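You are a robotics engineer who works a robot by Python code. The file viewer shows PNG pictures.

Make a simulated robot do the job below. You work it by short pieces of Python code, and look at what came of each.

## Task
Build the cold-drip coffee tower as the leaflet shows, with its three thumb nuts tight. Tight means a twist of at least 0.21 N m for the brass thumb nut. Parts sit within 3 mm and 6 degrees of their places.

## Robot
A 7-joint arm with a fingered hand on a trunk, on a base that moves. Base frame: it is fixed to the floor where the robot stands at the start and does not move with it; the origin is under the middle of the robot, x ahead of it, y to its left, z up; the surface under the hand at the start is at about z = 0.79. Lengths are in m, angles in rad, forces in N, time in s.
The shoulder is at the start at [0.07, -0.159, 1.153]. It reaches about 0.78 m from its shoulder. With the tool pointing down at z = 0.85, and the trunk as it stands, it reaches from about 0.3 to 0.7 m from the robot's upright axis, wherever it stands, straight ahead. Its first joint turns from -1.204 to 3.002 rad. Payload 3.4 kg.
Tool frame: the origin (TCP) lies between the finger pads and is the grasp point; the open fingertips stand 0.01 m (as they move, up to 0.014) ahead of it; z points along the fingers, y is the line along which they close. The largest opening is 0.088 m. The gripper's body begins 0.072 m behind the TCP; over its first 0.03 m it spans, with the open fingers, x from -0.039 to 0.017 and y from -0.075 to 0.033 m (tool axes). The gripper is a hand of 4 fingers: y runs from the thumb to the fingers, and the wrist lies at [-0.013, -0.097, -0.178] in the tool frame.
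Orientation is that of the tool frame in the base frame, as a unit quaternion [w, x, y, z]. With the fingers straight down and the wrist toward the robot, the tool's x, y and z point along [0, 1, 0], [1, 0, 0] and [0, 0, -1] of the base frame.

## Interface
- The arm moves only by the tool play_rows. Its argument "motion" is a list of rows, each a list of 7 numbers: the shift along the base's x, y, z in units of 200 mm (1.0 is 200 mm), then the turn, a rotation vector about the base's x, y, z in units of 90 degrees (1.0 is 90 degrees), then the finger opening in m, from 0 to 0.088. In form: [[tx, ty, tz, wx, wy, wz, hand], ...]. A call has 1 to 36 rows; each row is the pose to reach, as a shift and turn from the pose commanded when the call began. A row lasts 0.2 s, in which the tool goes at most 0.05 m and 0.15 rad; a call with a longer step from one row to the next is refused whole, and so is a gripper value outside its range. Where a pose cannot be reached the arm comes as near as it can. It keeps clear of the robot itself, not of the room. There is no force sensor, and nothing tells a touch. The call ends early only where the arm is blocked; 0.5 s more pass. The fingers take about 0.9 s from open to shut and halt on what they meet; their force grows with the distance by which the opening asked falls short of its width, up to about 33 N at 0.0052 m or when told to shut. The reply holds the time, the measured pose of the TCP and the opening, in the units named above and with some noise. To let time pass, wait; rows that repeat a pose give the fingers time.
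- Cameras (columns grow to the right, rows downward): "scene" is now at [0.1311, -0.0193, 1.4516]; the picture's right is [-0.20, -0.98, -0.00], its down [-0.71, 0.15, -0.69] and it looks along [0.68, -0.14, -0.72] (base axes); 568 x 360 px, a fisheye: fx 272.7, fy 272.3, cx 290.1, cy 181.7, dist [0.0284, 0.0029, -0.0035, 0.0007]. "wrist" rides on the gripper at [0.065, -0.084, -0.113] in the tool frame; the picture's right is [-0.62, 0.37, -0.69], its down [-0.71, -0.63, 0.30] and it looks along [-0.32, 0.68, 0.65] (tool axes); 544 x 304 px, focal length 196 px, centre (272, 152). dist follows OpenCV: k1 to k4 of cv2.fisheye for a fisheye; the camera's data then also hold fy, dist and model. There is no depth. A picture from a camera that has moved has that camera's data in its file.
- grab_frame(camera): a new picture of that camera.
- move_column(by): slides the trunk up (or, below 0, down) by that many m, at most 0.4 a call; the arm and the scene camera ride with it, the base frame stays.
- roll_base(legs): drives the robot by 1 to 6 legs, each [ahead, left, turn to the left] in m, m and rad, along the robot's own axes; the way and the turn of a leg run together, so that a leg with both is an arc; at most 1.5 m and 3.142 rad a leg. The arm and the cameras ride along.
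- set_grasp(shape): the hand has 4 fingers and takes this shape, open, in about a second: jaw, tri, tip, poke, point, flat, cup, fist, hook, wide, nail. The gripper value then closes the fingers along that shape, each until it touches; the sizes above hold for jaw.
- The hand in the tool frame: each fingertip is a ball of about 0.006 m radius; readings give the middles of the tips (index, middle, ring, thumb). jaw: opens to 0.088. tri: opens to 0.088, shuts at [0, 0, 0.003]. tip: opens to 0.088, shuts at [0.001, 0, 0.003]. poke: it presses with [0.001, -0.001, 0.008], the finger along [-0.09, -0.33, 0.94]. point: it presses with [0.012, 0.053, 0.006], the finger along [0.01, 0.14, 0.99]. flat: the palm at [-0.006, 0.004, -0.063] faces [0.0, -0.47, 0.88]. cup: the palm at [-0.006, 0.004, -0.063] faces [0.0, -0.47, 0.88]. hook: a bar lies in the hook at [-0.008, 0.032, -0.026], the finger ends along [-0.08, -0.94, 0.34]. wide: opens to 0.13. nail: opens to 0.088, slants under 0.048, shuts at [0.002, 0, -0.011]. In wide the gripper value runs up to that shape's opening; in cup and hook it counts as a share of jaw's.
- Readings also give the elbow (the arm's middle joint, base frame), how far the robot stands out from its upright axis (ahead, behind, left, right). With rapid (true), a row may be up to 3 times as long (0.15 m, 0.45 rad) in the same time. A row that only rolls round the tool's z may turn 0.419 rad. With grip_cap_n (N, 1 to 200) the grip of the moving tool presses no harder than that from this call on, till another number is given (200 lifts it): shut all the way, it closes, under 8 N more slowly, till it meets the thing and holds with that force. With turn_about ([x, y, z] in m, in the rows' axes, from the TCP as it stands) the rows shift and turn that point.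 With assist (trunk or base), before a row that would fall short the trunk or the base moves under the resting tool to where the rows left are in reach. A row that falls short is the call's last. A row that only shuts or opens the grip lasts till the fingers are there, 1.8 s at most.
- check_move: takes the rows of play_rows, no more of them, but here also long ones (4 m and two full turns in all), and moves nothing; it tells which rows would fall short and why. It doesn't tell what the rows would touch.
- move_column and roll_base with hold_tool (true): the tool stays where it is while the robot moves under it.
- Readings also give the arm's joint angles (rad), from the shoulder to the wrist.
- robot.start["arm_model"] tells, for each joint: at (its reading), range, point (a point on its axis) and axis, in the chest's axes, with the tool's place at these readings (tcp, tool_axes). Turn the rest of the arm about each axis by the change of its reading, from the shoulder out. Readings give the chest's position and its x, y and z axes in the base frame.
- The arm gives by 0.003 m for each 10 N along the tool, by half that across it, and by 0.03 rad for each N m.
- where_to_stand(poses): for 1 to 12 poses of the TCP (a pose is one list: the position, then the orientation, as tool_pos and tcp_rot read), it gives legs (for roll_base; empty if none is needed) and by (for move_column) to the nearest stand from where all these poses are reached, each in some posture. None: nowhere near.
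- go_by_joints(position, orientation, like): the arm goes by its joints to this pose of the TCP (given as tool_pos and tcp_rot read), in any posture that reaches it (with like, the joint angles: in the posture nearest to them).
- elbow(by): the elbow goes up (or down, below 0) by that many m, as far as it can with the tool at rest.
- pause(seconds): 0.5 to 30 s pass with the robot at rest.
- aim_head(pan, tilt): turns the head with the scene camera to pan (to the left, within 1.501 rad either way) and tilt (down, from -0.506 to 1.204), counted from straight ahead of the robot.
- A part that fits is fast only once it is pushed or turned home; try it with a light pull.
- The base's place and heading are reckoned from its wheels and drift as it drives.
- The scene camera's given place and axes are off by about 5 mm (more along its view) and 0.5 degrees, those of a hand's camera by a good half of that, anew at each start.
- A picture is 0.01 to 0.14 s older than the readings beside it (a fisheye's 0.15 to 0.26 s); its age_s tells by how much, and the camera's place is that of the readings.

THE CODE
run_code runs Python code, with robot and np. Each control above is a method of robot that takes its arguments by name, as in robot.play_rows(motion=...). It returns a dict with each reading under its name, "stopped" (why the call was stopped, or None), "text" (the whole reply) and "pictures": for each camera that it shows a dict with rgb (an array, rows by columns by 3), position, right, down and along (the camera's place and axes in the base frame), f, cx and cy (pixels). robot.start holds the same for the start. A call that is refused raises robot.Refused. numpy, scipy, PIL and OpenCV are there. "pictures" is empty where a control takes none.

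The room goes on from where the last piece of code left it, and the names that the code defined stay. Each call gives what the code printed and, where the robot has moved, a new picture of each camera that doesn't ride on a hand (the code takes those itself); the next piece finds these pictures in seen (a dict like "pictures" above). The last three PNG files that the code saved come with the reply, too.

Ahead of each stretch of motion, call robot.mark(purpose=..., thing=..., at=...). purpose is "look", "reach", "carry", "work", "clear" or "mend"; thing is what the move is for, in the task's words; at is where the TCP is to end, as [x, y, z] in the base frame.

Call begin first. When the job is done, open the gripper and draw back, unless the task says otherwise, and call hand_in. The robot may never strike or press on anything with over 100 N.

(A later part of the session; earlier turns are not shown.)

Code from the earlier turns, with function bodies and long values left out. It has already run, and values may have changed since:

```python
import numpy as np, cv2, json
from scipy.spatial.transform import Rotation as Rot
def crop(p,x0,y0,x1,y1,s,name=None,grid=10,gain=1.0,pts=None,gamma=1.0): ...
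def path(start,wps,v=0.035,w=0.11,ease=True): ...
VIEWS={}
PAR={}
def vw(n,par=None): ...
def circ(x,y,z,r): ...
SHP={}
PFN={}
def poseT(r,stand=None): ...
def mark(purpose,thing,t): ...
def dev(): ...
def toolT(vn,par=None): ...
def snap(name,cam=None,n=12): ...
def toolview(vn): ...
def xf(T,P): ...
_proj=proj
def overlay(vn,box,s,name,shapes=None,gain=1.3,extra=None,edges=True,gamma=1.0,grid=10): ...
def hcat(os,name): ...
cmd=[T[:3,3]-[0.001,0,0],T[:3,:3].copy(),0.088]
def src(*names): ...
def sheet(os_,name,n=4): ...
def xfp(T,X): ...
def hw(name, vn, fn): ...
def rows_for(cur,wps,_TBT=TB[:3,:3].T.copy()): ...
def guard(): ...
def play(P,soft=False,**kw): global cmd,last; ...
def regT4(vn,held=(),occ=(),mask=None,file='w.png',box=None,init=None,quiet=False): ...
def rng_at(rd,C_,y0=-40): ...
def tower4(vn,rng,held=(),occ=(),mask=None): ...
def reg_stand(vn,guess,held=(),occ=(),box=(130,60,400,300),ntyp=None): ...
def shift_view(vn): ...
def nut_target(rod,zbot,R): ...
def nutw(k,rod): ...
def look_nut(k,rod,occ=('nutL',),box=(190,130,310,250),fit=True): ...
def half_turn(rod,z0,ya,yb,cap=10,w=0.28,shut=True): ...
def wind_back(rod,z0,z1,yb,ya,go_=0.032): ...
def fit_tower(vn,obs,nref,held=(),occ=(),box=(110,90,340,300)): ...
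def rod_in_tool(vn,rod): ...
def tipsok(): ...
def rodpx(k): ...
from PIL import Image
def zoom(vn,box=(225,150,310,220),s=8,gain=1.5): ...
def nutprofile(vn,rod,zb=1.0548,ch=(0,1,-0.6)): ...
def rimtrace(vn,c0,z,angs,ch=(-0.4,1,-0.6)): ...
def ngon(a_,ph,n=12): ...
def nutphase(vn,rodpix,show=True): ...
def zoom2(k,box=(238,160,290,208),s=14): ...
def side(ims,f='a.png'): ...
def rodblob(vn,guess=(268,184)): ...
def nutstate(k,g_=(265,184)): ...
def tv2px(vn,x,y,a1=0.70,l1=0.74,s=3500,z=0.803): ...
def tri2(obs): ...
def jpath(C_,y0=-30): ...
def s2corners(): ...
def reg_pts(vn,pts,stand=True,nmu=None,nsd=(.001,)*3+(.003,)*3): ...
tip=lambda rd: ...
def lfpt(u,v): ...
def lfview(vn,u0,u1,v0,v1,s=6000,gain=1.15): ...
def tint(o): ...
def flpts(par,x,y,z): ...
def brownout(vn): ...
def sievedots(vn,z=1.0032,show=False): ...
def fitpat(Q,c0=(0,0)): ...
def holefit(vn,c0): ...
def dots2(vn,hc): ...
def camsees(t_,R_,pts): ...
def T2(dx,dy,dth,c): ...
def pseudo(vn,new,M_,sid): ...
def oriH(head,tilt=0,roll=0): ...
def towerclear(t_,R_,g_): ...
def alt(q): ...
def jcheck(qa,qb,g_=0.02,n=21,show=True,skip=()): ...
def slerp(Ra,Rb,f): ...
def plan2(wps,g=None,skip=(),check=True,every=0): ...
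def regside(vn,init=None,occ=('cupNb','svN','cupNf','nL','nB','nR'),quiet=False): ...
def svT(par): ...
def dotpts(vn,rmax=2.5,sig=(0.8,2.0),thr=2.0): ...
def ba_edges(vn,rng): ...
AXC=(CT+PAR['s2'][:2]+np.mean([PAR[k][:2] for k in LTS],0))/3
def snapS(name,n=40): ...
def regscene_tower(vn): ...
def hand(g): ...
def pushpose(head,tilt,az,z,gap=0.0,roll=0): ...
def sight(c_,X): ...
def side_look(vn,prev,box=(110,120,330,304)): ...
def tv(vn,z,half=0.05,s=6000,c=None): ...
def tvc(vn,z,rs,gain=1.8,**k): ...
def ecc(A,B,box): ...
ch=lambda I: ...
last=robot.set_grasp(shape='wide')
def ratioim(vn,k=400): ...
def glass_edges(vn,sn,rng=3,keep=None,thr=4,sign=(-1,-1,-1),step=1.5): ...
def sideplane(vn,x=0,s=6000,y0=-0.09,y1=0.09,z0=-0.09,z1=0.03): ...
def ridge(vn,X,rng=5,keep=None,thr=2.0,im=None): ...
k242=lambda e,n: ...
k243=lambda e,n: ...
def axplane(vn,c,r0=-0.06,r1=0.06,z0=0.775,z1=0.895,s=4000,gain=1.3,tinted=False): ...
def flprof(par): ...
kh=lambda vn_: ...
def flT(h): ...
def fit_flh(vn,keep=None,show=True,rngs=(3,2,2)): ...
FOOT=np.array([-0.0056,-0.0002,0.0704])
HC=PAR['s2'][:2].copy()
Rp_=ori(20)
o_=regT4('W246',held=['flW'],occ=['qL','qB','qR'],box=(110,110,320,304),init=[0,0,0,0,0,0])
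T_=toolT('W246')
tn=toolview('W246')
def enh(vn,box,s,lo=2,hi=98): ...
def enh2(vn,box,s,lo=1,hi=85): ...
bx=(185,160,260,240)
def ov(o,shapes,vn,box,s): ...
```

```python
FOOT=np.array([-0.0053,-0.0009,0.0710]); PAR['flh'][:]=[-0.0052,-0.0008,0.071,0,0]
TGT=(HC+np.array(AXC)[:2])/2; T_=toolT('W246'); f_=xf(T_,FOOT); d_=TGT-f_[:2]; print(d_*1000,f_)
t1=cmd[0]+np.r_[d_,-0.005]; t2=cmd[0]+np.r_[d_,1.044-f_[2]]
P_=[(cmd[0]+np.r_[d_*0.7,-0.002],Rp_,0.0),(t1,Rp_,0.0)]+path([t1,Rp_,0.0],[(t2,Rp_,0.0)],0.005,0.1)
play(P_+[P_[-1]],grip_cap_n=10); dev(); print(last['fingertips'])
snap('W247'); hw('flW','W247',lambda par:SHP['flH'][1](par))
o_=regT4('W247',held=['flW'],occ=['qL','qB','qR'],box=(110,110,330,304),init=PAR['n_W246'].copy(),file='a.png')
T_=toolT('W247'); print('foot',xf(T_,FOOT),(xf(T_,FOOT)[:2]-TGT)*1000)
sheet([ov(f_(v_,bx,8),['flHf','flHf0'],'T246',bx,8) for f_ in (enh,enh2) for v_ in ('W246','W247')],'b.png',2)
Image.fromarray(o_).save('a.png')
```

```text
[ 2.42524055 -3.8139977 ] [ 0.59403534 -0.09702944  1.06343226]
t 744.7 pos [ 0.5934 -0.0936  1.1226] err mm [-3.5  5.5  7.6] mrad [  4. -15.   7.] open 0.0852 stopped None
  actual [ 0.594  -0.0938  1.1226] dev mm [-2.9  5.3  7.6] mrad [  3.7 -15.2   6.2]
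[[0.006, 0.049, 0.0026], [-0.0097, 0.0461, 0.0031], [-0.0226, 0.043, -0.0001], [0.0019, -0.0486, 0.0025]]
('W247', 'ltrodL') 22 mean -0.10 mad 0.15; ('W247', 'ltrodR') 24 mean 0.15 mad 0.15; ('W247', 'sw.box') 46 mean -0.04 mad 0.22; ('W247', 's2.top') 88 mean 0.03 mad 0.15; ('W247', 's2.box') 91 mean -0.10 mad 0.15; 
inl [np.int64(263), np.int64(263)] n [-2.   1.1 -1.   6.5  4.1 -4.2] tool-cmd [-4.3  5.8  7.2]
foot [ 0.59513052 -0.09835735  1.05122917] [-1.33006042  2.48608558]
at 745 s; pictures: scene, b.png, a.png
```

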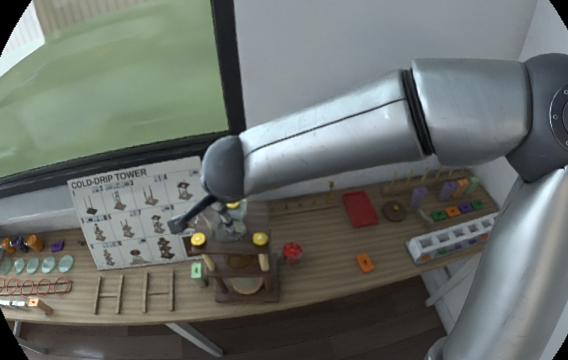

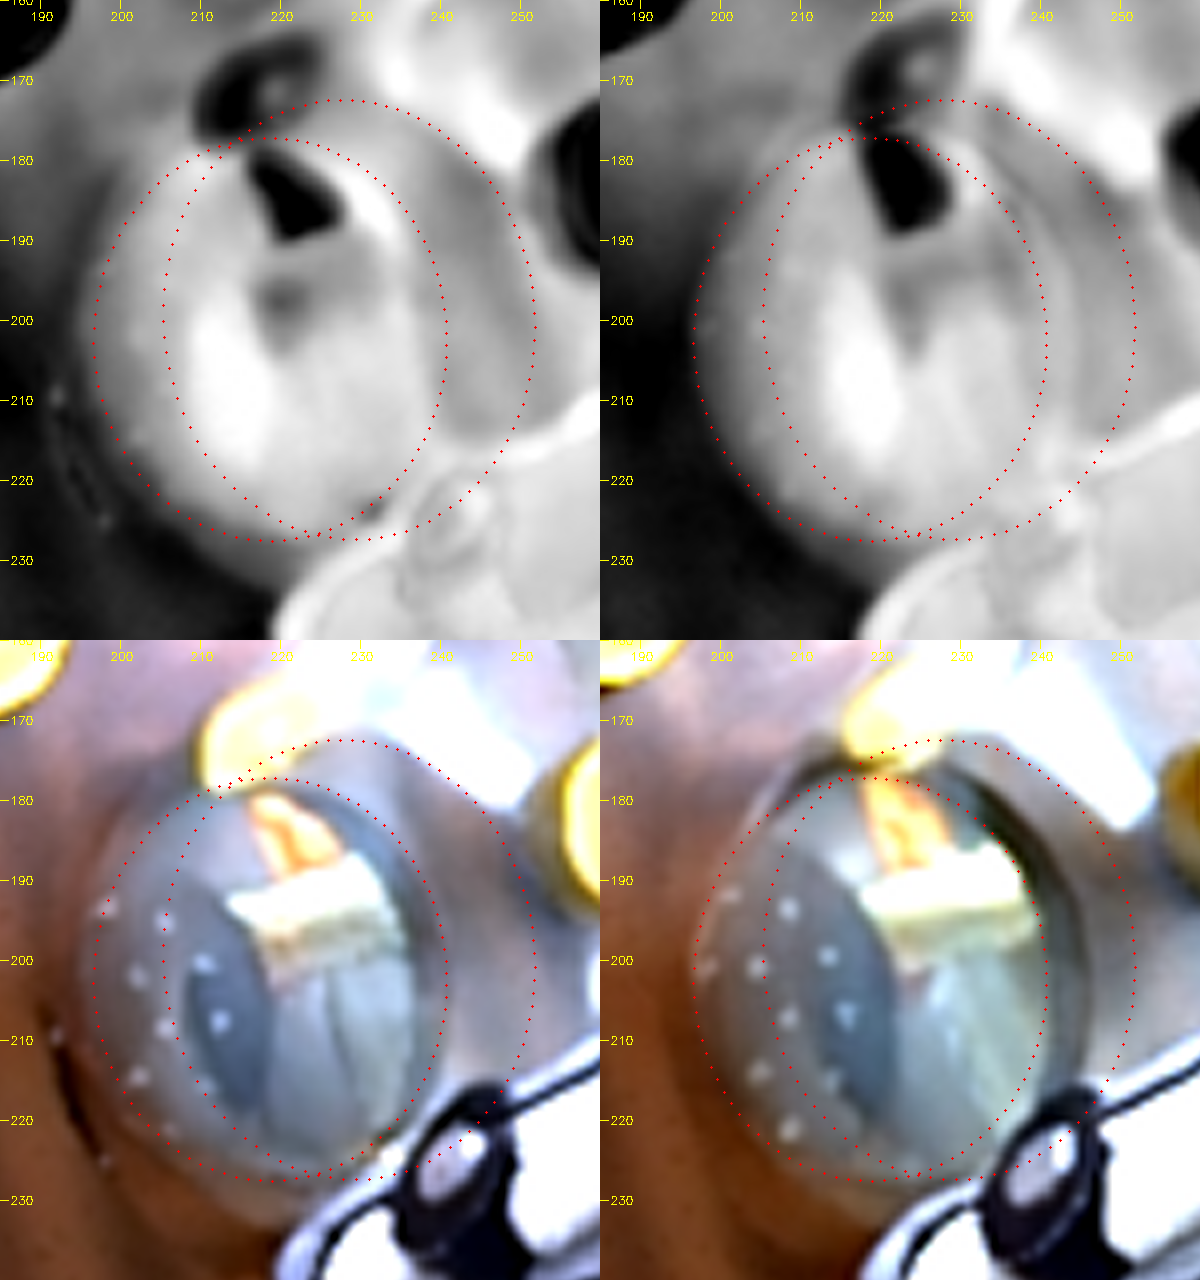

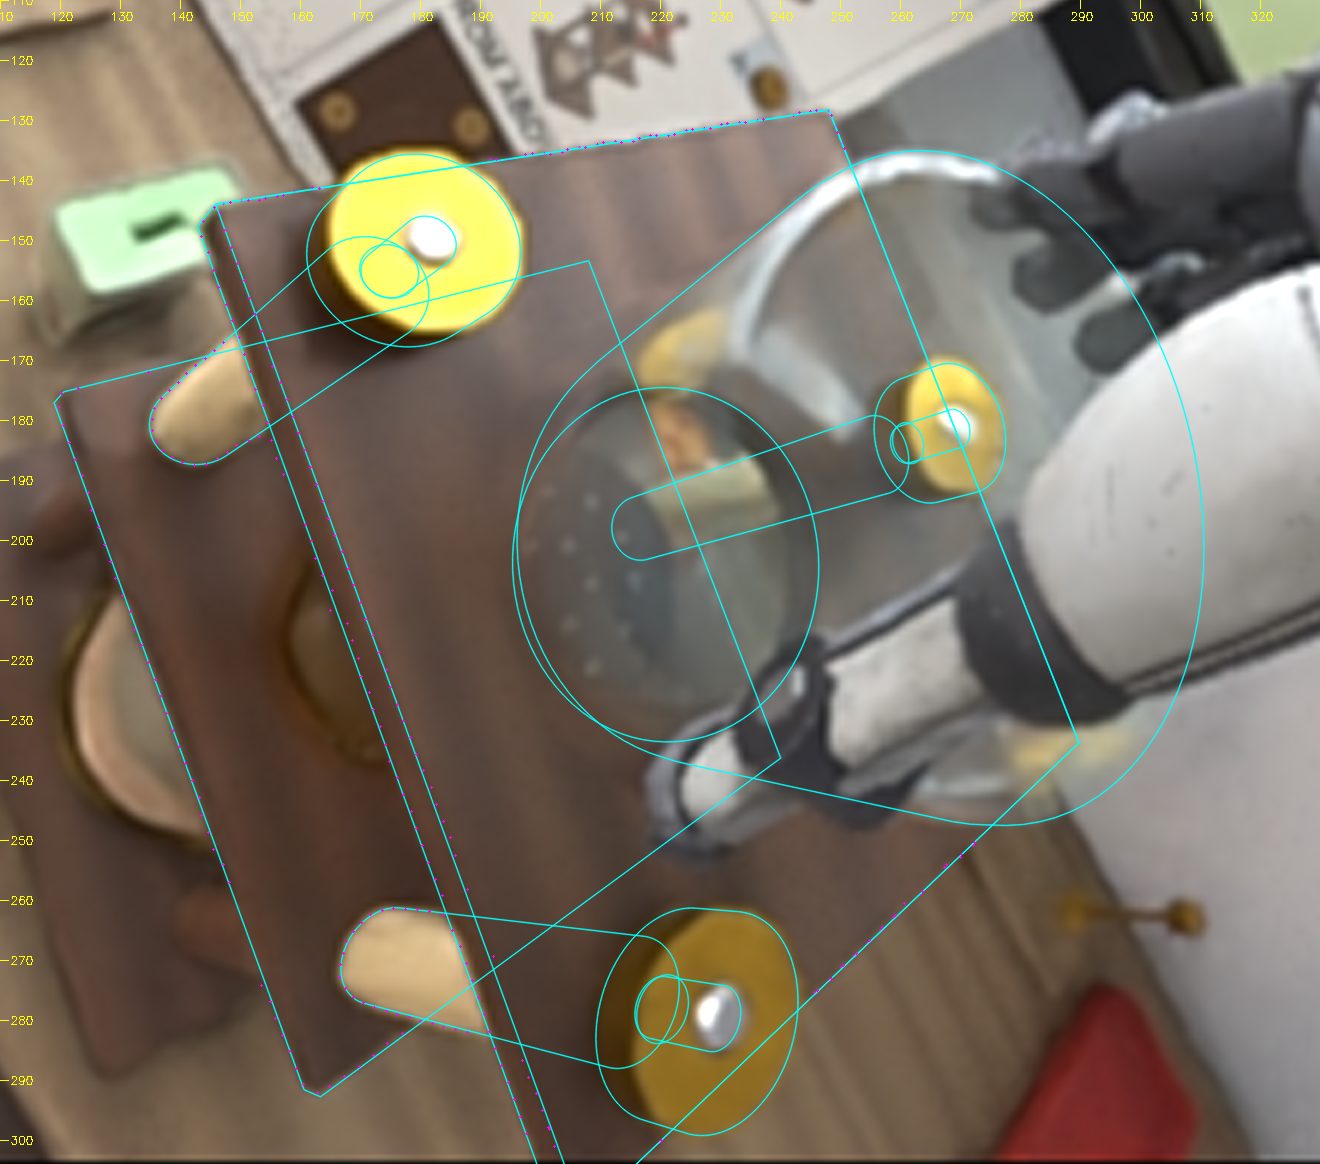

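```python
mark('mend','glass flask',cmd[0]+[0,0,0.011])
t1=cmd[0].copy(); t1[2]=1.1255
P_=[(np.r_[t1[:2],1.121],Rp_,0.0),(t1,Rp_,0.0),(t1,Rp_,0.0)]
play(P_,grip_cap_n=10); dev(); print(last['fingertips'])
snap('W248'); hw('flW','W248',lambda par:SHP['flH'][1](par))
o_=regT4('W248',held=['flW'],occ=['qL','qB','qR'],box=(110,110,330,304),init=PAR['n_W246'].copy(),file='a.png')
T_=toolT('W248'); print('foot',xf(T_,FOOT),(xf(T_,FOOT)[:2]-TGT)*1000)
sheet([ov(f_(v_,bx,8),['flHf','flHf0'],'T246',bx,8) for f_ in (enh,enh2) for v_ in ('W246','W247','W248')],'b.png',3)
hcat([overlay(toolview(v_),(210,120,310,260),6,None,shapes=['flHr'],gain=1.1,edges=False) for v_ in ('W246','W247','W248')],'c.png')
Image.fromarray(o_).save('a.png')
```

```text
Traceback (most recent call last):
  File "code474", line 4, in <module>
    play(P_,grip_cap_n=10); dev(); print(last['fingertips'])
    ~~~~^^^^^^^^^^^^^^^^^^
  File "code188", line 16, in play
    if np.linalg.norm(Tp[:3,3]-Q[-1][0])>0.008 or Rot.from_matrix(Tp[:3,:3]@Q[-1][1].T).magnitude()>0.06: raise RuntimeError('rows do not lead to the target: %s'%(Tp[:3,3]-Q[-1][0]))
                                                                                                          ^^^^^^^^^^^^^^^^^^^^^^^^^^^^^^^^^^^^^^^^^^^^^^^^^^^^^^^^^^^^^^^^^^^^^^^^^^^^
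RuntimeError: rows do not lead to the target: [-0.00352171  0.00551204  0.00763226]
at 745 s; pictures: none, as the robot has not moved
```

```python
def play_loaded(Q,**kw):
    global last,cmd
    guard(); rows=rows_for(cmd[:2],Q); assert np.abs(np.array(rows)[:,:3]).max()<0.12 and np.abs(np.array(rows)[:,3:6]).max()<0.05; print(np.round(rows,4))
    r=robot.play_rows(motion=rows,**kw); last=r; cmd=[np.array(Q[-1][0],float),Q[-1][1],Q[-1][2]]; t,R=poseT(r)
    print('t %.1f'%r['time'],'pos',t.round(4),'err mm',((t-cmd[0])*1000).round(1),'mrad',(Rot.from_matrix(R@cmd[1].T).as_rotvec()*1000).round(0),'open',r['opening'],'stopped',r['stopped'])
play_loaded(P_,grip_cap_n=10); dev(); print(last['fingertips'])
snap('W248'); hw('flW','W248',lambda par:SHP['flH'][1](par))
o_=regT4('W248',held=['flW'],occ=['qL','qB','qR'],box=(110,110,330,304),init=PAR['n_W246'].copy(),file='a.png')
T_=toolT('W248'); print('foot',xf(T_,FOOT),(xf(T_,FOOT)[:2]-TGT)*1000)
sheet([ov(f_(v_,bx,8),['flHf','flHf0'],'T246',bx,8) for f_ in (enh,enh2) for v_ in ('W246','W247','W248')],'b.png',3)
hcat([overlay(toolview(v_),(210,120,310,260),6,None,shapes=['flHr'],gain=1.1,edges=False) for v_ in ('W246','W247','W248')],'c.png')
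Image.fromarray(o_).save('a.png')
```

```text
[[0.     0.     0.0302 0.     0.     0.     0.    ]
 [0.     0.     0.0527 0.     0.     0.     0.    ]
 [0.     0.     0.0527 0.     0.     0.     0.    ]]
t 745.4 pos [ 0.5973 -0.0968  1.1244] err mm [ 0.4  2.2 -1.1] mrad [-3. -5.  4.] open 0.086 stopped None
  actual [ 0.5966 -0.0969  1.1246] dev mm [-0.3  2.2 -0.9] mrad [-2.7 -4.2  4.2]
[[0.0044, 0.048, 0.0028], [-0.0091, 0.0453, 0.0036], [-0.0235, 0.0416, 0.0006], [-0.0011, -0.0492, 0.0018]]
('W248', 'ltrodL') 19 mean -0.10 mad 0.10; ('W248', 'ltrodR') 22 mean 0.15 mad 0.15; ('W248', 'sw.box') 51 mean 0.03 mad 0.22; ('W248', 's2.top') 92 mean 0.03 mad 0.22; ('W248', 's2.box') 96 mean -0.10 mad 0.22; ('W248', 's2.big') 12 mean -0.23 mad 0.23; 
inl [np.int64(279), np.int64(278)] n [-1.7 -0.4 -1.2  5.4  4.3 -4.9] tool-cmd [-1.1  3.8 -0.5]
foot [ 0.59752423 -0.10091018  1.0540342 ] [ 1.06365579 -0.06674512]
at 745 s; pictures: scene, b.png, c.png, a.png
```

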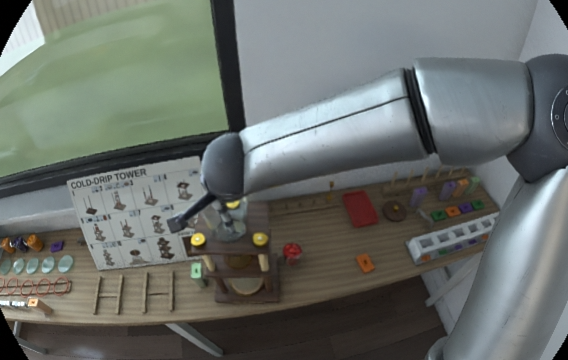

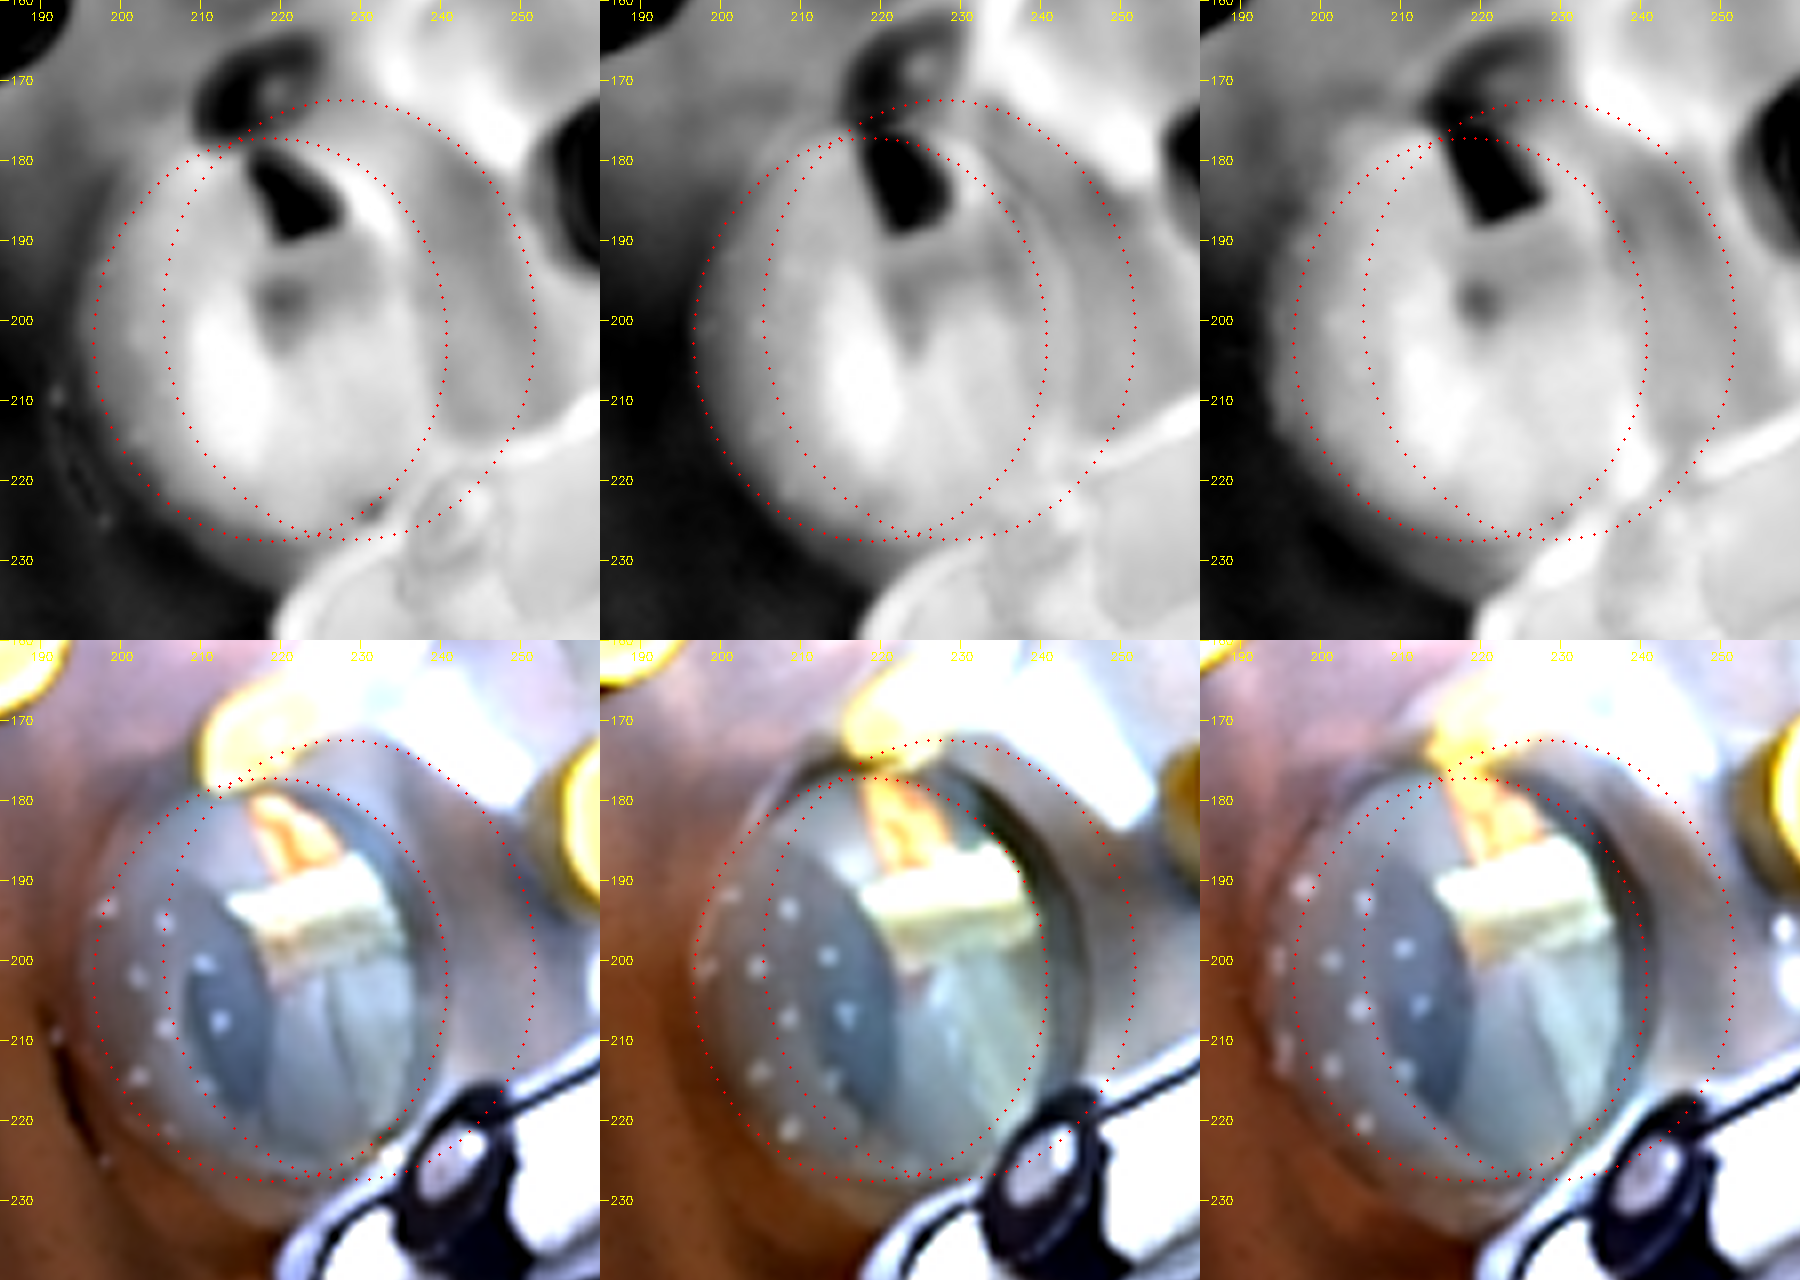

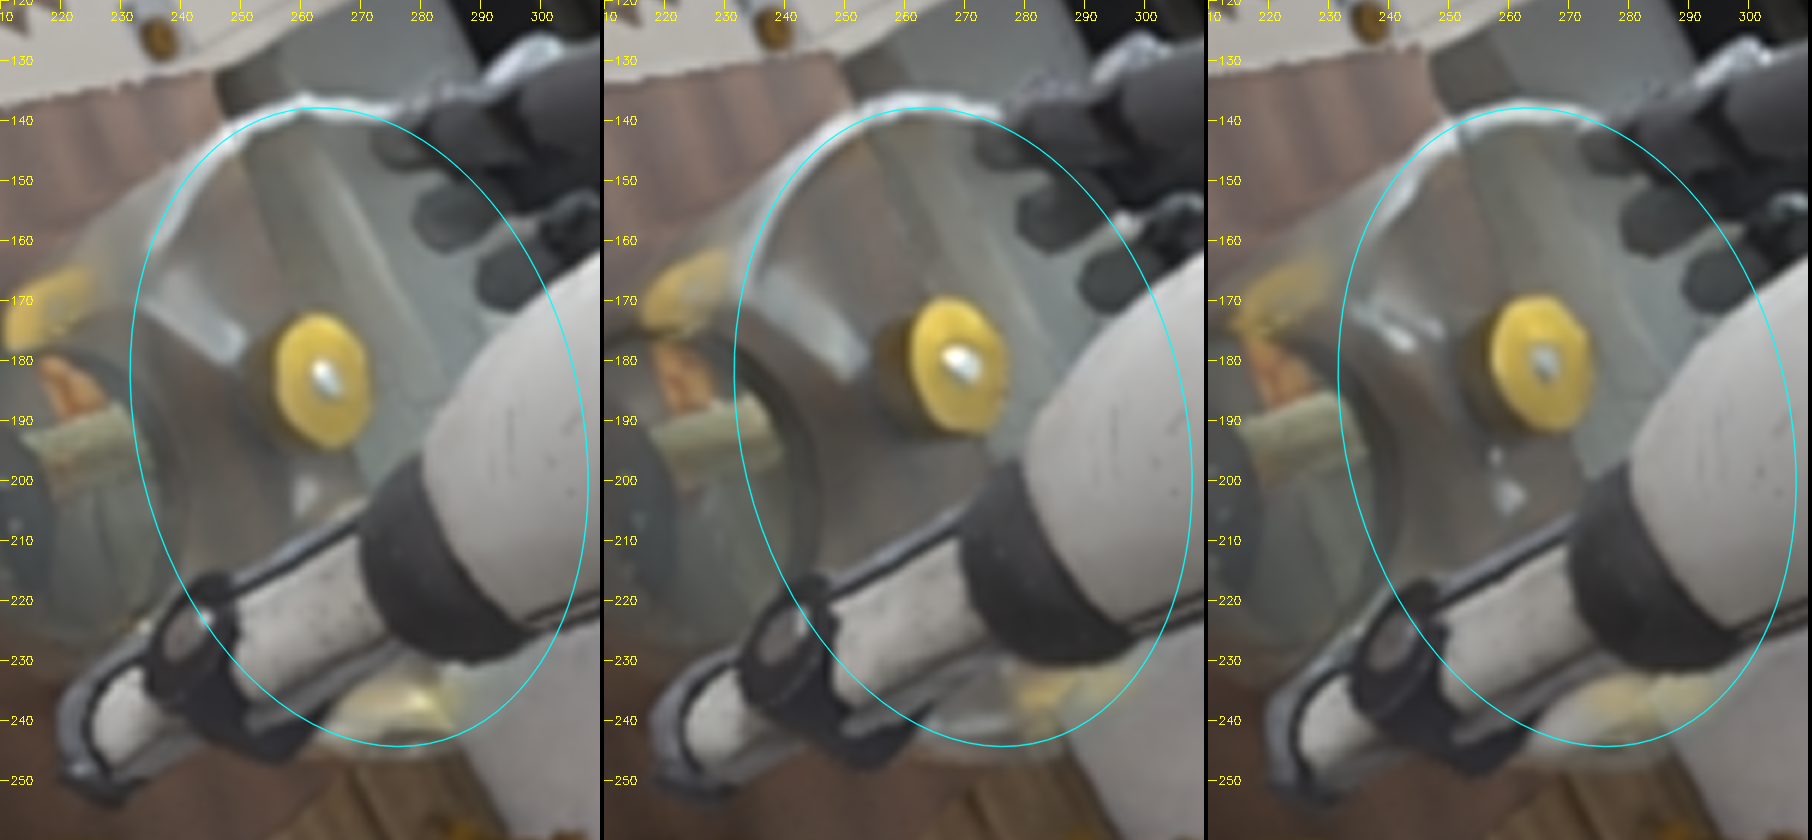

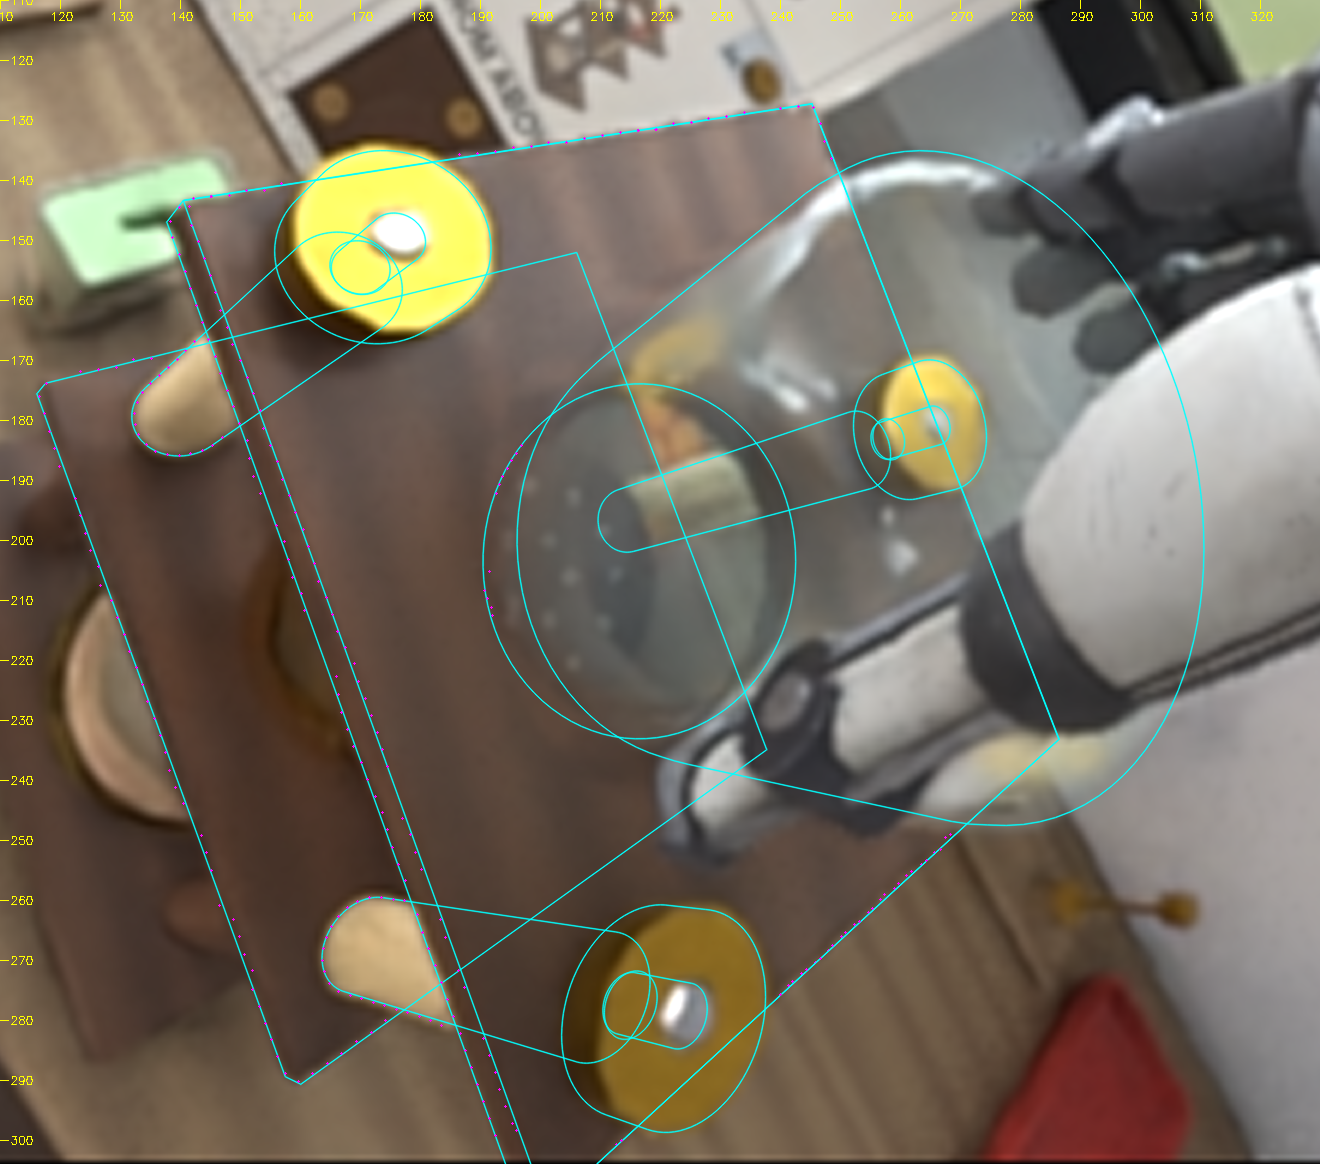

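```python
mark('carry','glass flask',cmd[0]-[0,0,0.02])
t_=cmd[0].copy()
play([(t_-[0,0,dz],Rp_,0.0) for dz in (0.002,0.004,0.006,0.006)],grip_cap_n=10); dev(); print(last['fingertips'])
snap('W249'); hw('flW','W249',lambda par:SHP['flH'][1](par))
o_=regT4('W249',held=['flW'],occ=['qL','qB','qR'],box=(110,110,330,304),init=PAR['n_W248'].copy(),file='a.png')
T_=toolT('W249'); print('foot',xf(T_,FOOT),(xf(T_,FOOT)[:2]-TGT)*1000)
sheet([ov(f_(v_,bx,8),['flHf','flHf0'],'T246',bx,8) for f_ in (enh,enh2) for v_ in ('W246','W248','W249')],'b.png',3)
Image.fromarray(o_).save('a.png')
```

```text
t 746.2 pos [ 0.596  -0.0954  1.1237] err mm [-0.9  3.7  4.2] mrad [  1. -12.   4.] open 0.086 stopped None
  actual [ 0.5958 -0.0952  1.1234] dev mm [-1.1  3.9  3.9] mrad [  1.7 -10.    3.3]
[[0.0044, 0.048, 0.0028], [-0.0091, 0.0453, 0.0036], [-0.0235, 0.0416, 0.0006], [-0.0011, -0.0492, 0.0018]]
('W249', 'ltrodL') 19 mean -0.23 mad 0.23; ('W249', 'ltrodR') 23 mean 0.15 mad 0.23; ('W249', 'sw.box') 52 mean -0.10 mad 0.19; ('W249', 's2.top') 90 mean -0.10 mad 0.22; ('W249', 's2.box') 98 mean -0.10 mad 0.22; 
inl [np.int64(263), np.int64(263)] n [-1.4  0.2 -1.   4.7  2.6 -7.1] tool-cmd [-2.   4.7  4.1]
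foot [ 0.59687641 -0.09975347  1.05259942] [0.41583439 1.08996866]
at 746 s; pictures: scene, b.png, a.png
```

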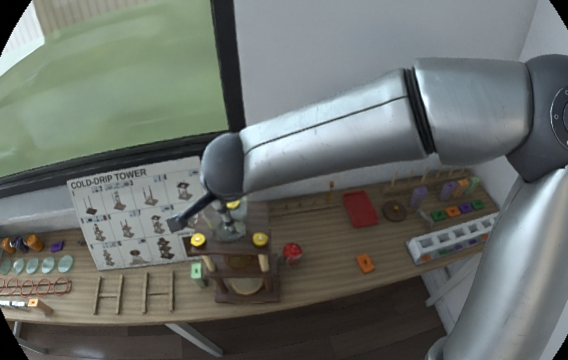

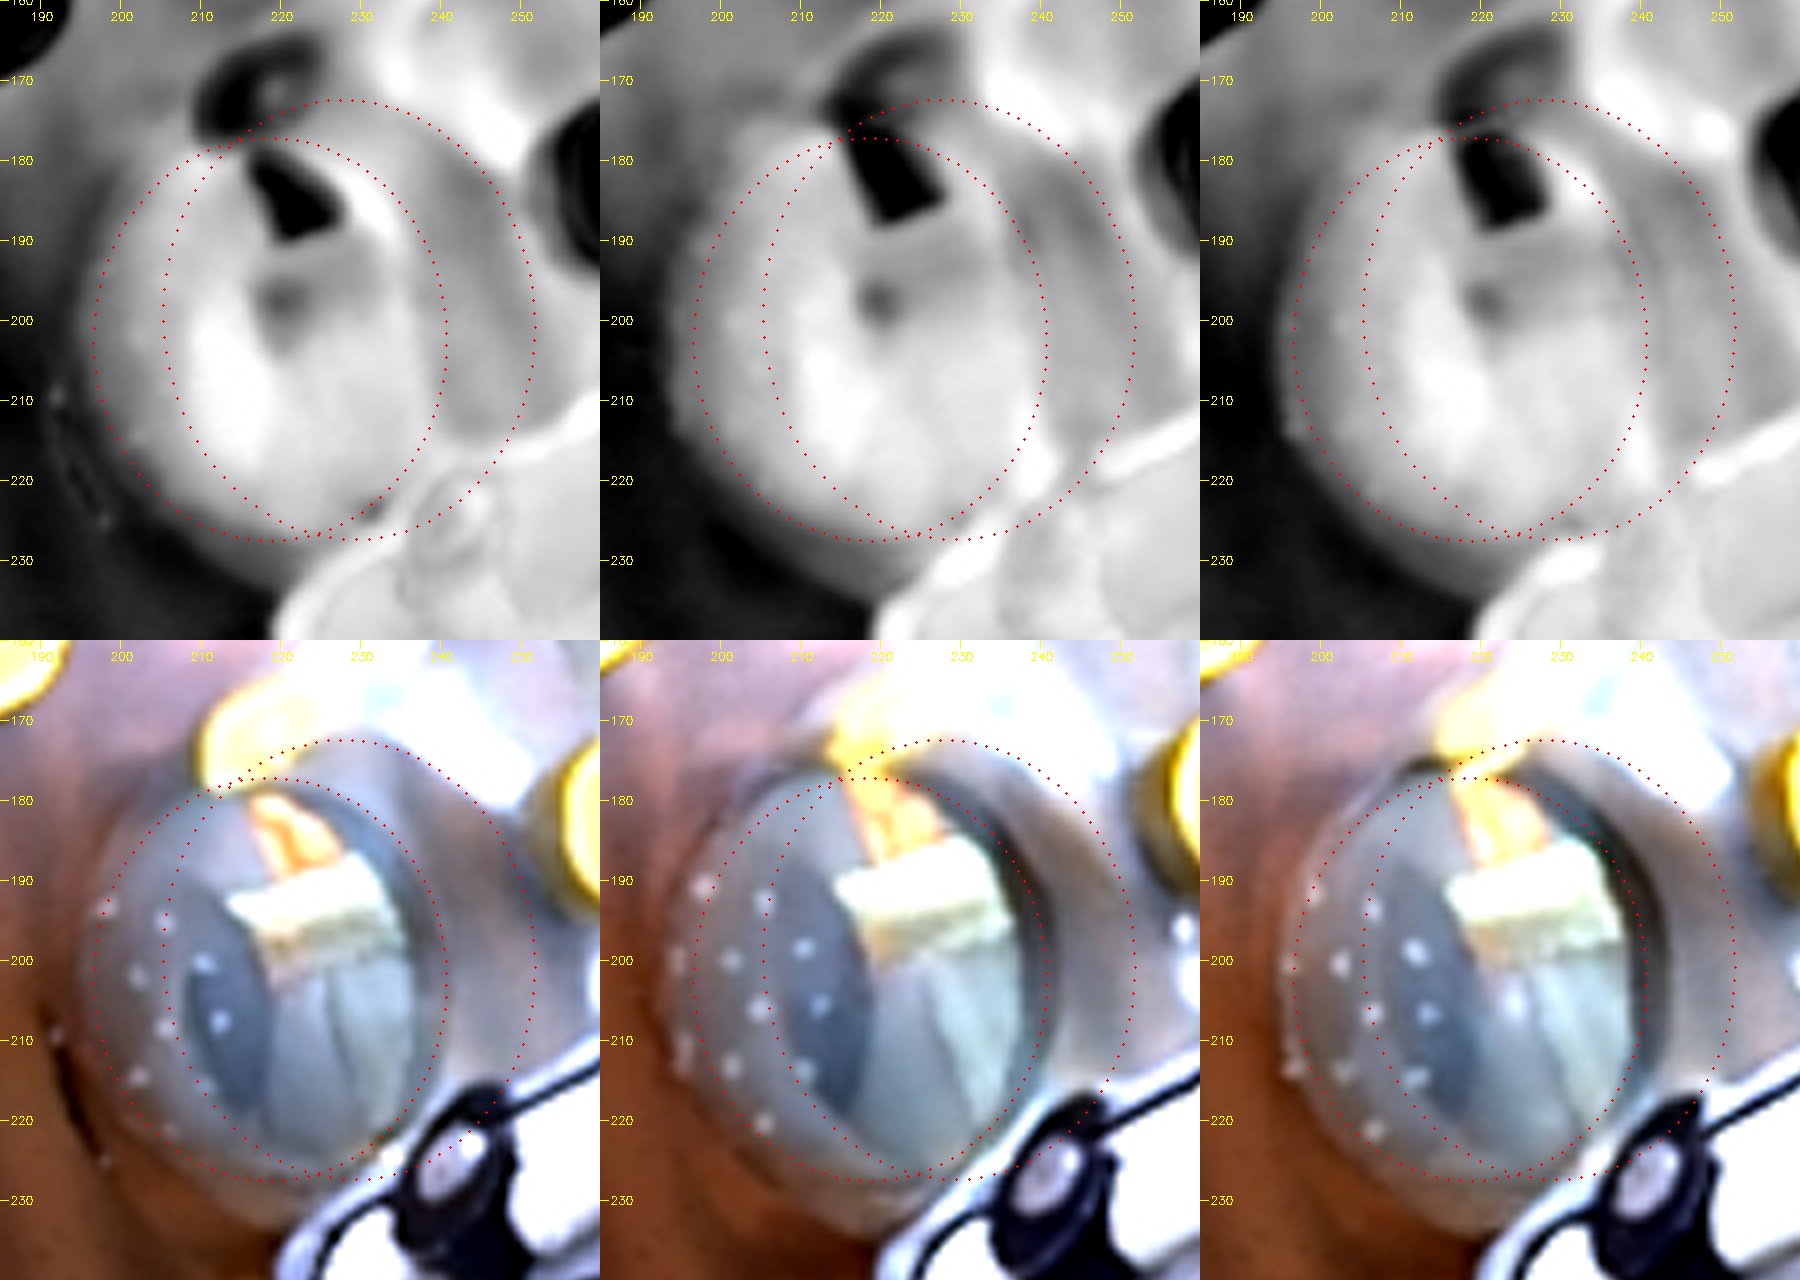

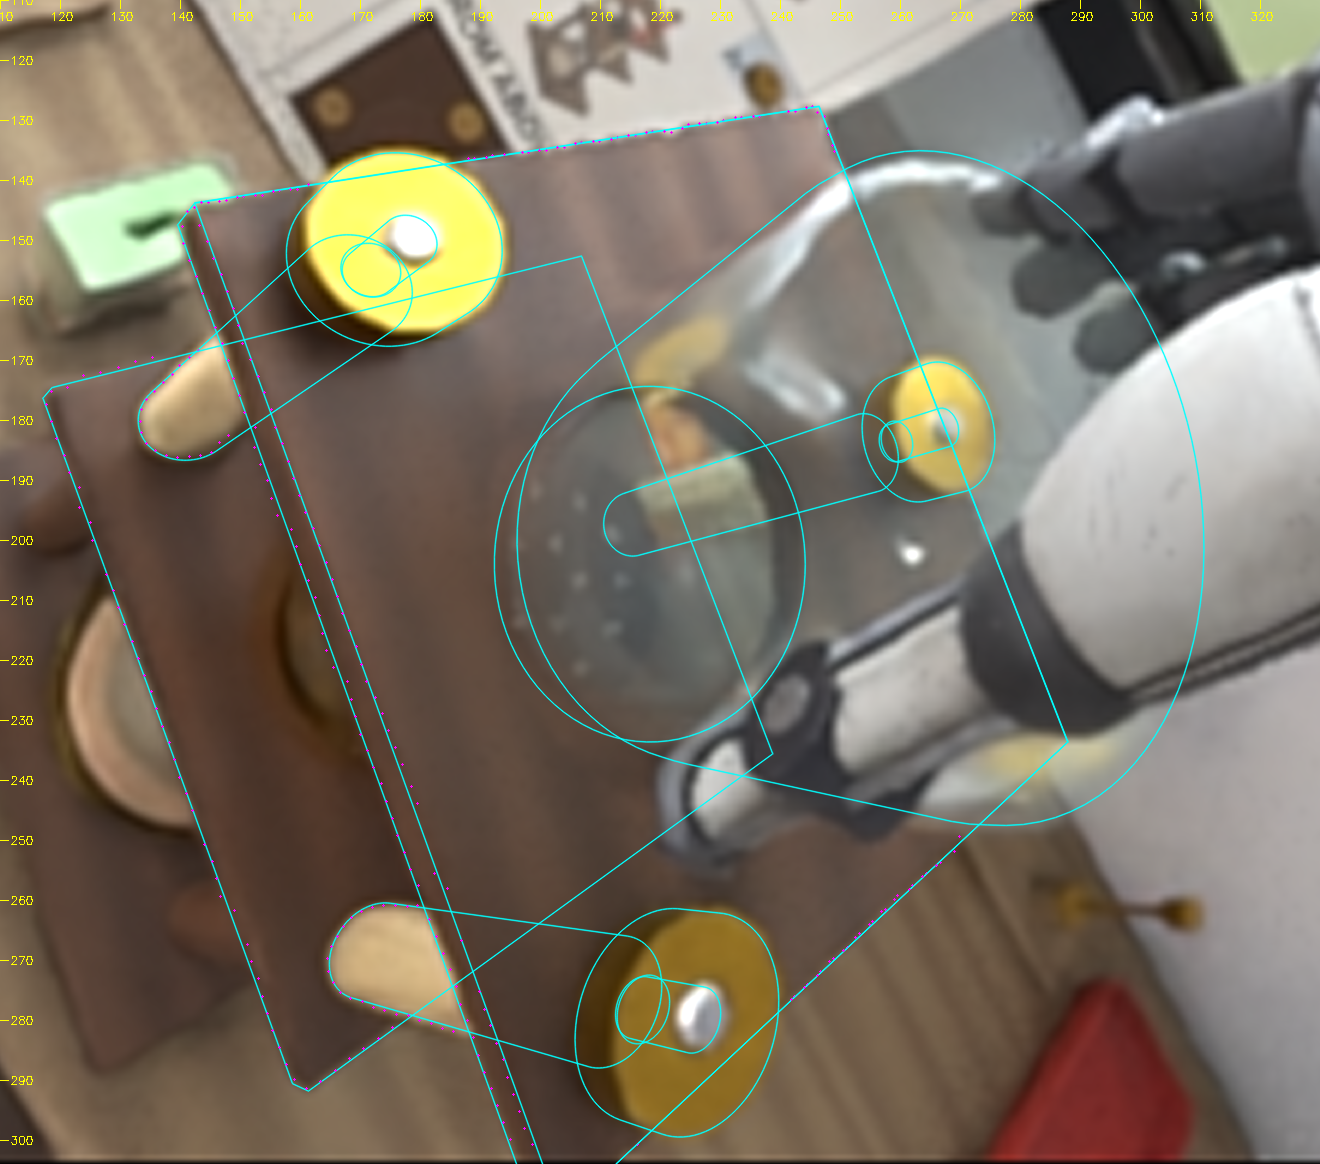

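```python
p_=snap('W250',n=60); snapS('S250',n=80); PAR['n_W250'][:]=PAR['n_W249']
bx2=(186,166,252,240)
def lum(vn,box,s,lo=1,hi=80,ch=None):
    im=VIEWS[vn]['rgb'].astype(np.float32); g=im.mean(2) if ch is None else im@np.array(ch,np.float32); sub=g[box[1]:box[3],box[0]:box[2]]; a,b=np.percentile(sub,[lo,hi]); g=np.clip((g-a)/(b-a)*255,0,255); return crop(dict(rgb=np.dstack([g,g,g])),*box,s)
sheet([enh2('W250',bx2,13,0.5,80),lum('W250',bx2,13,0.5,75),lum('W250',bx2,13,1,99,ch=(-1,0.5,0.5)),lum('W250',bx2,13,0.5,60,ch=(0,0.5,0.5))],'a.png',2)
bs=(195,205,260,255)
sheet([enh2('S250',bs,14,0.5,85),enh('S250',bs,14),enh2('S241',bs,14,0.5,85),enh2('S246',bs,14,0.5,85)],'b.png',2); print(VIEWS['W250']['rgb'].dtype)
```

```text
float32
at 746 s; pictures: a.png, b.png
```

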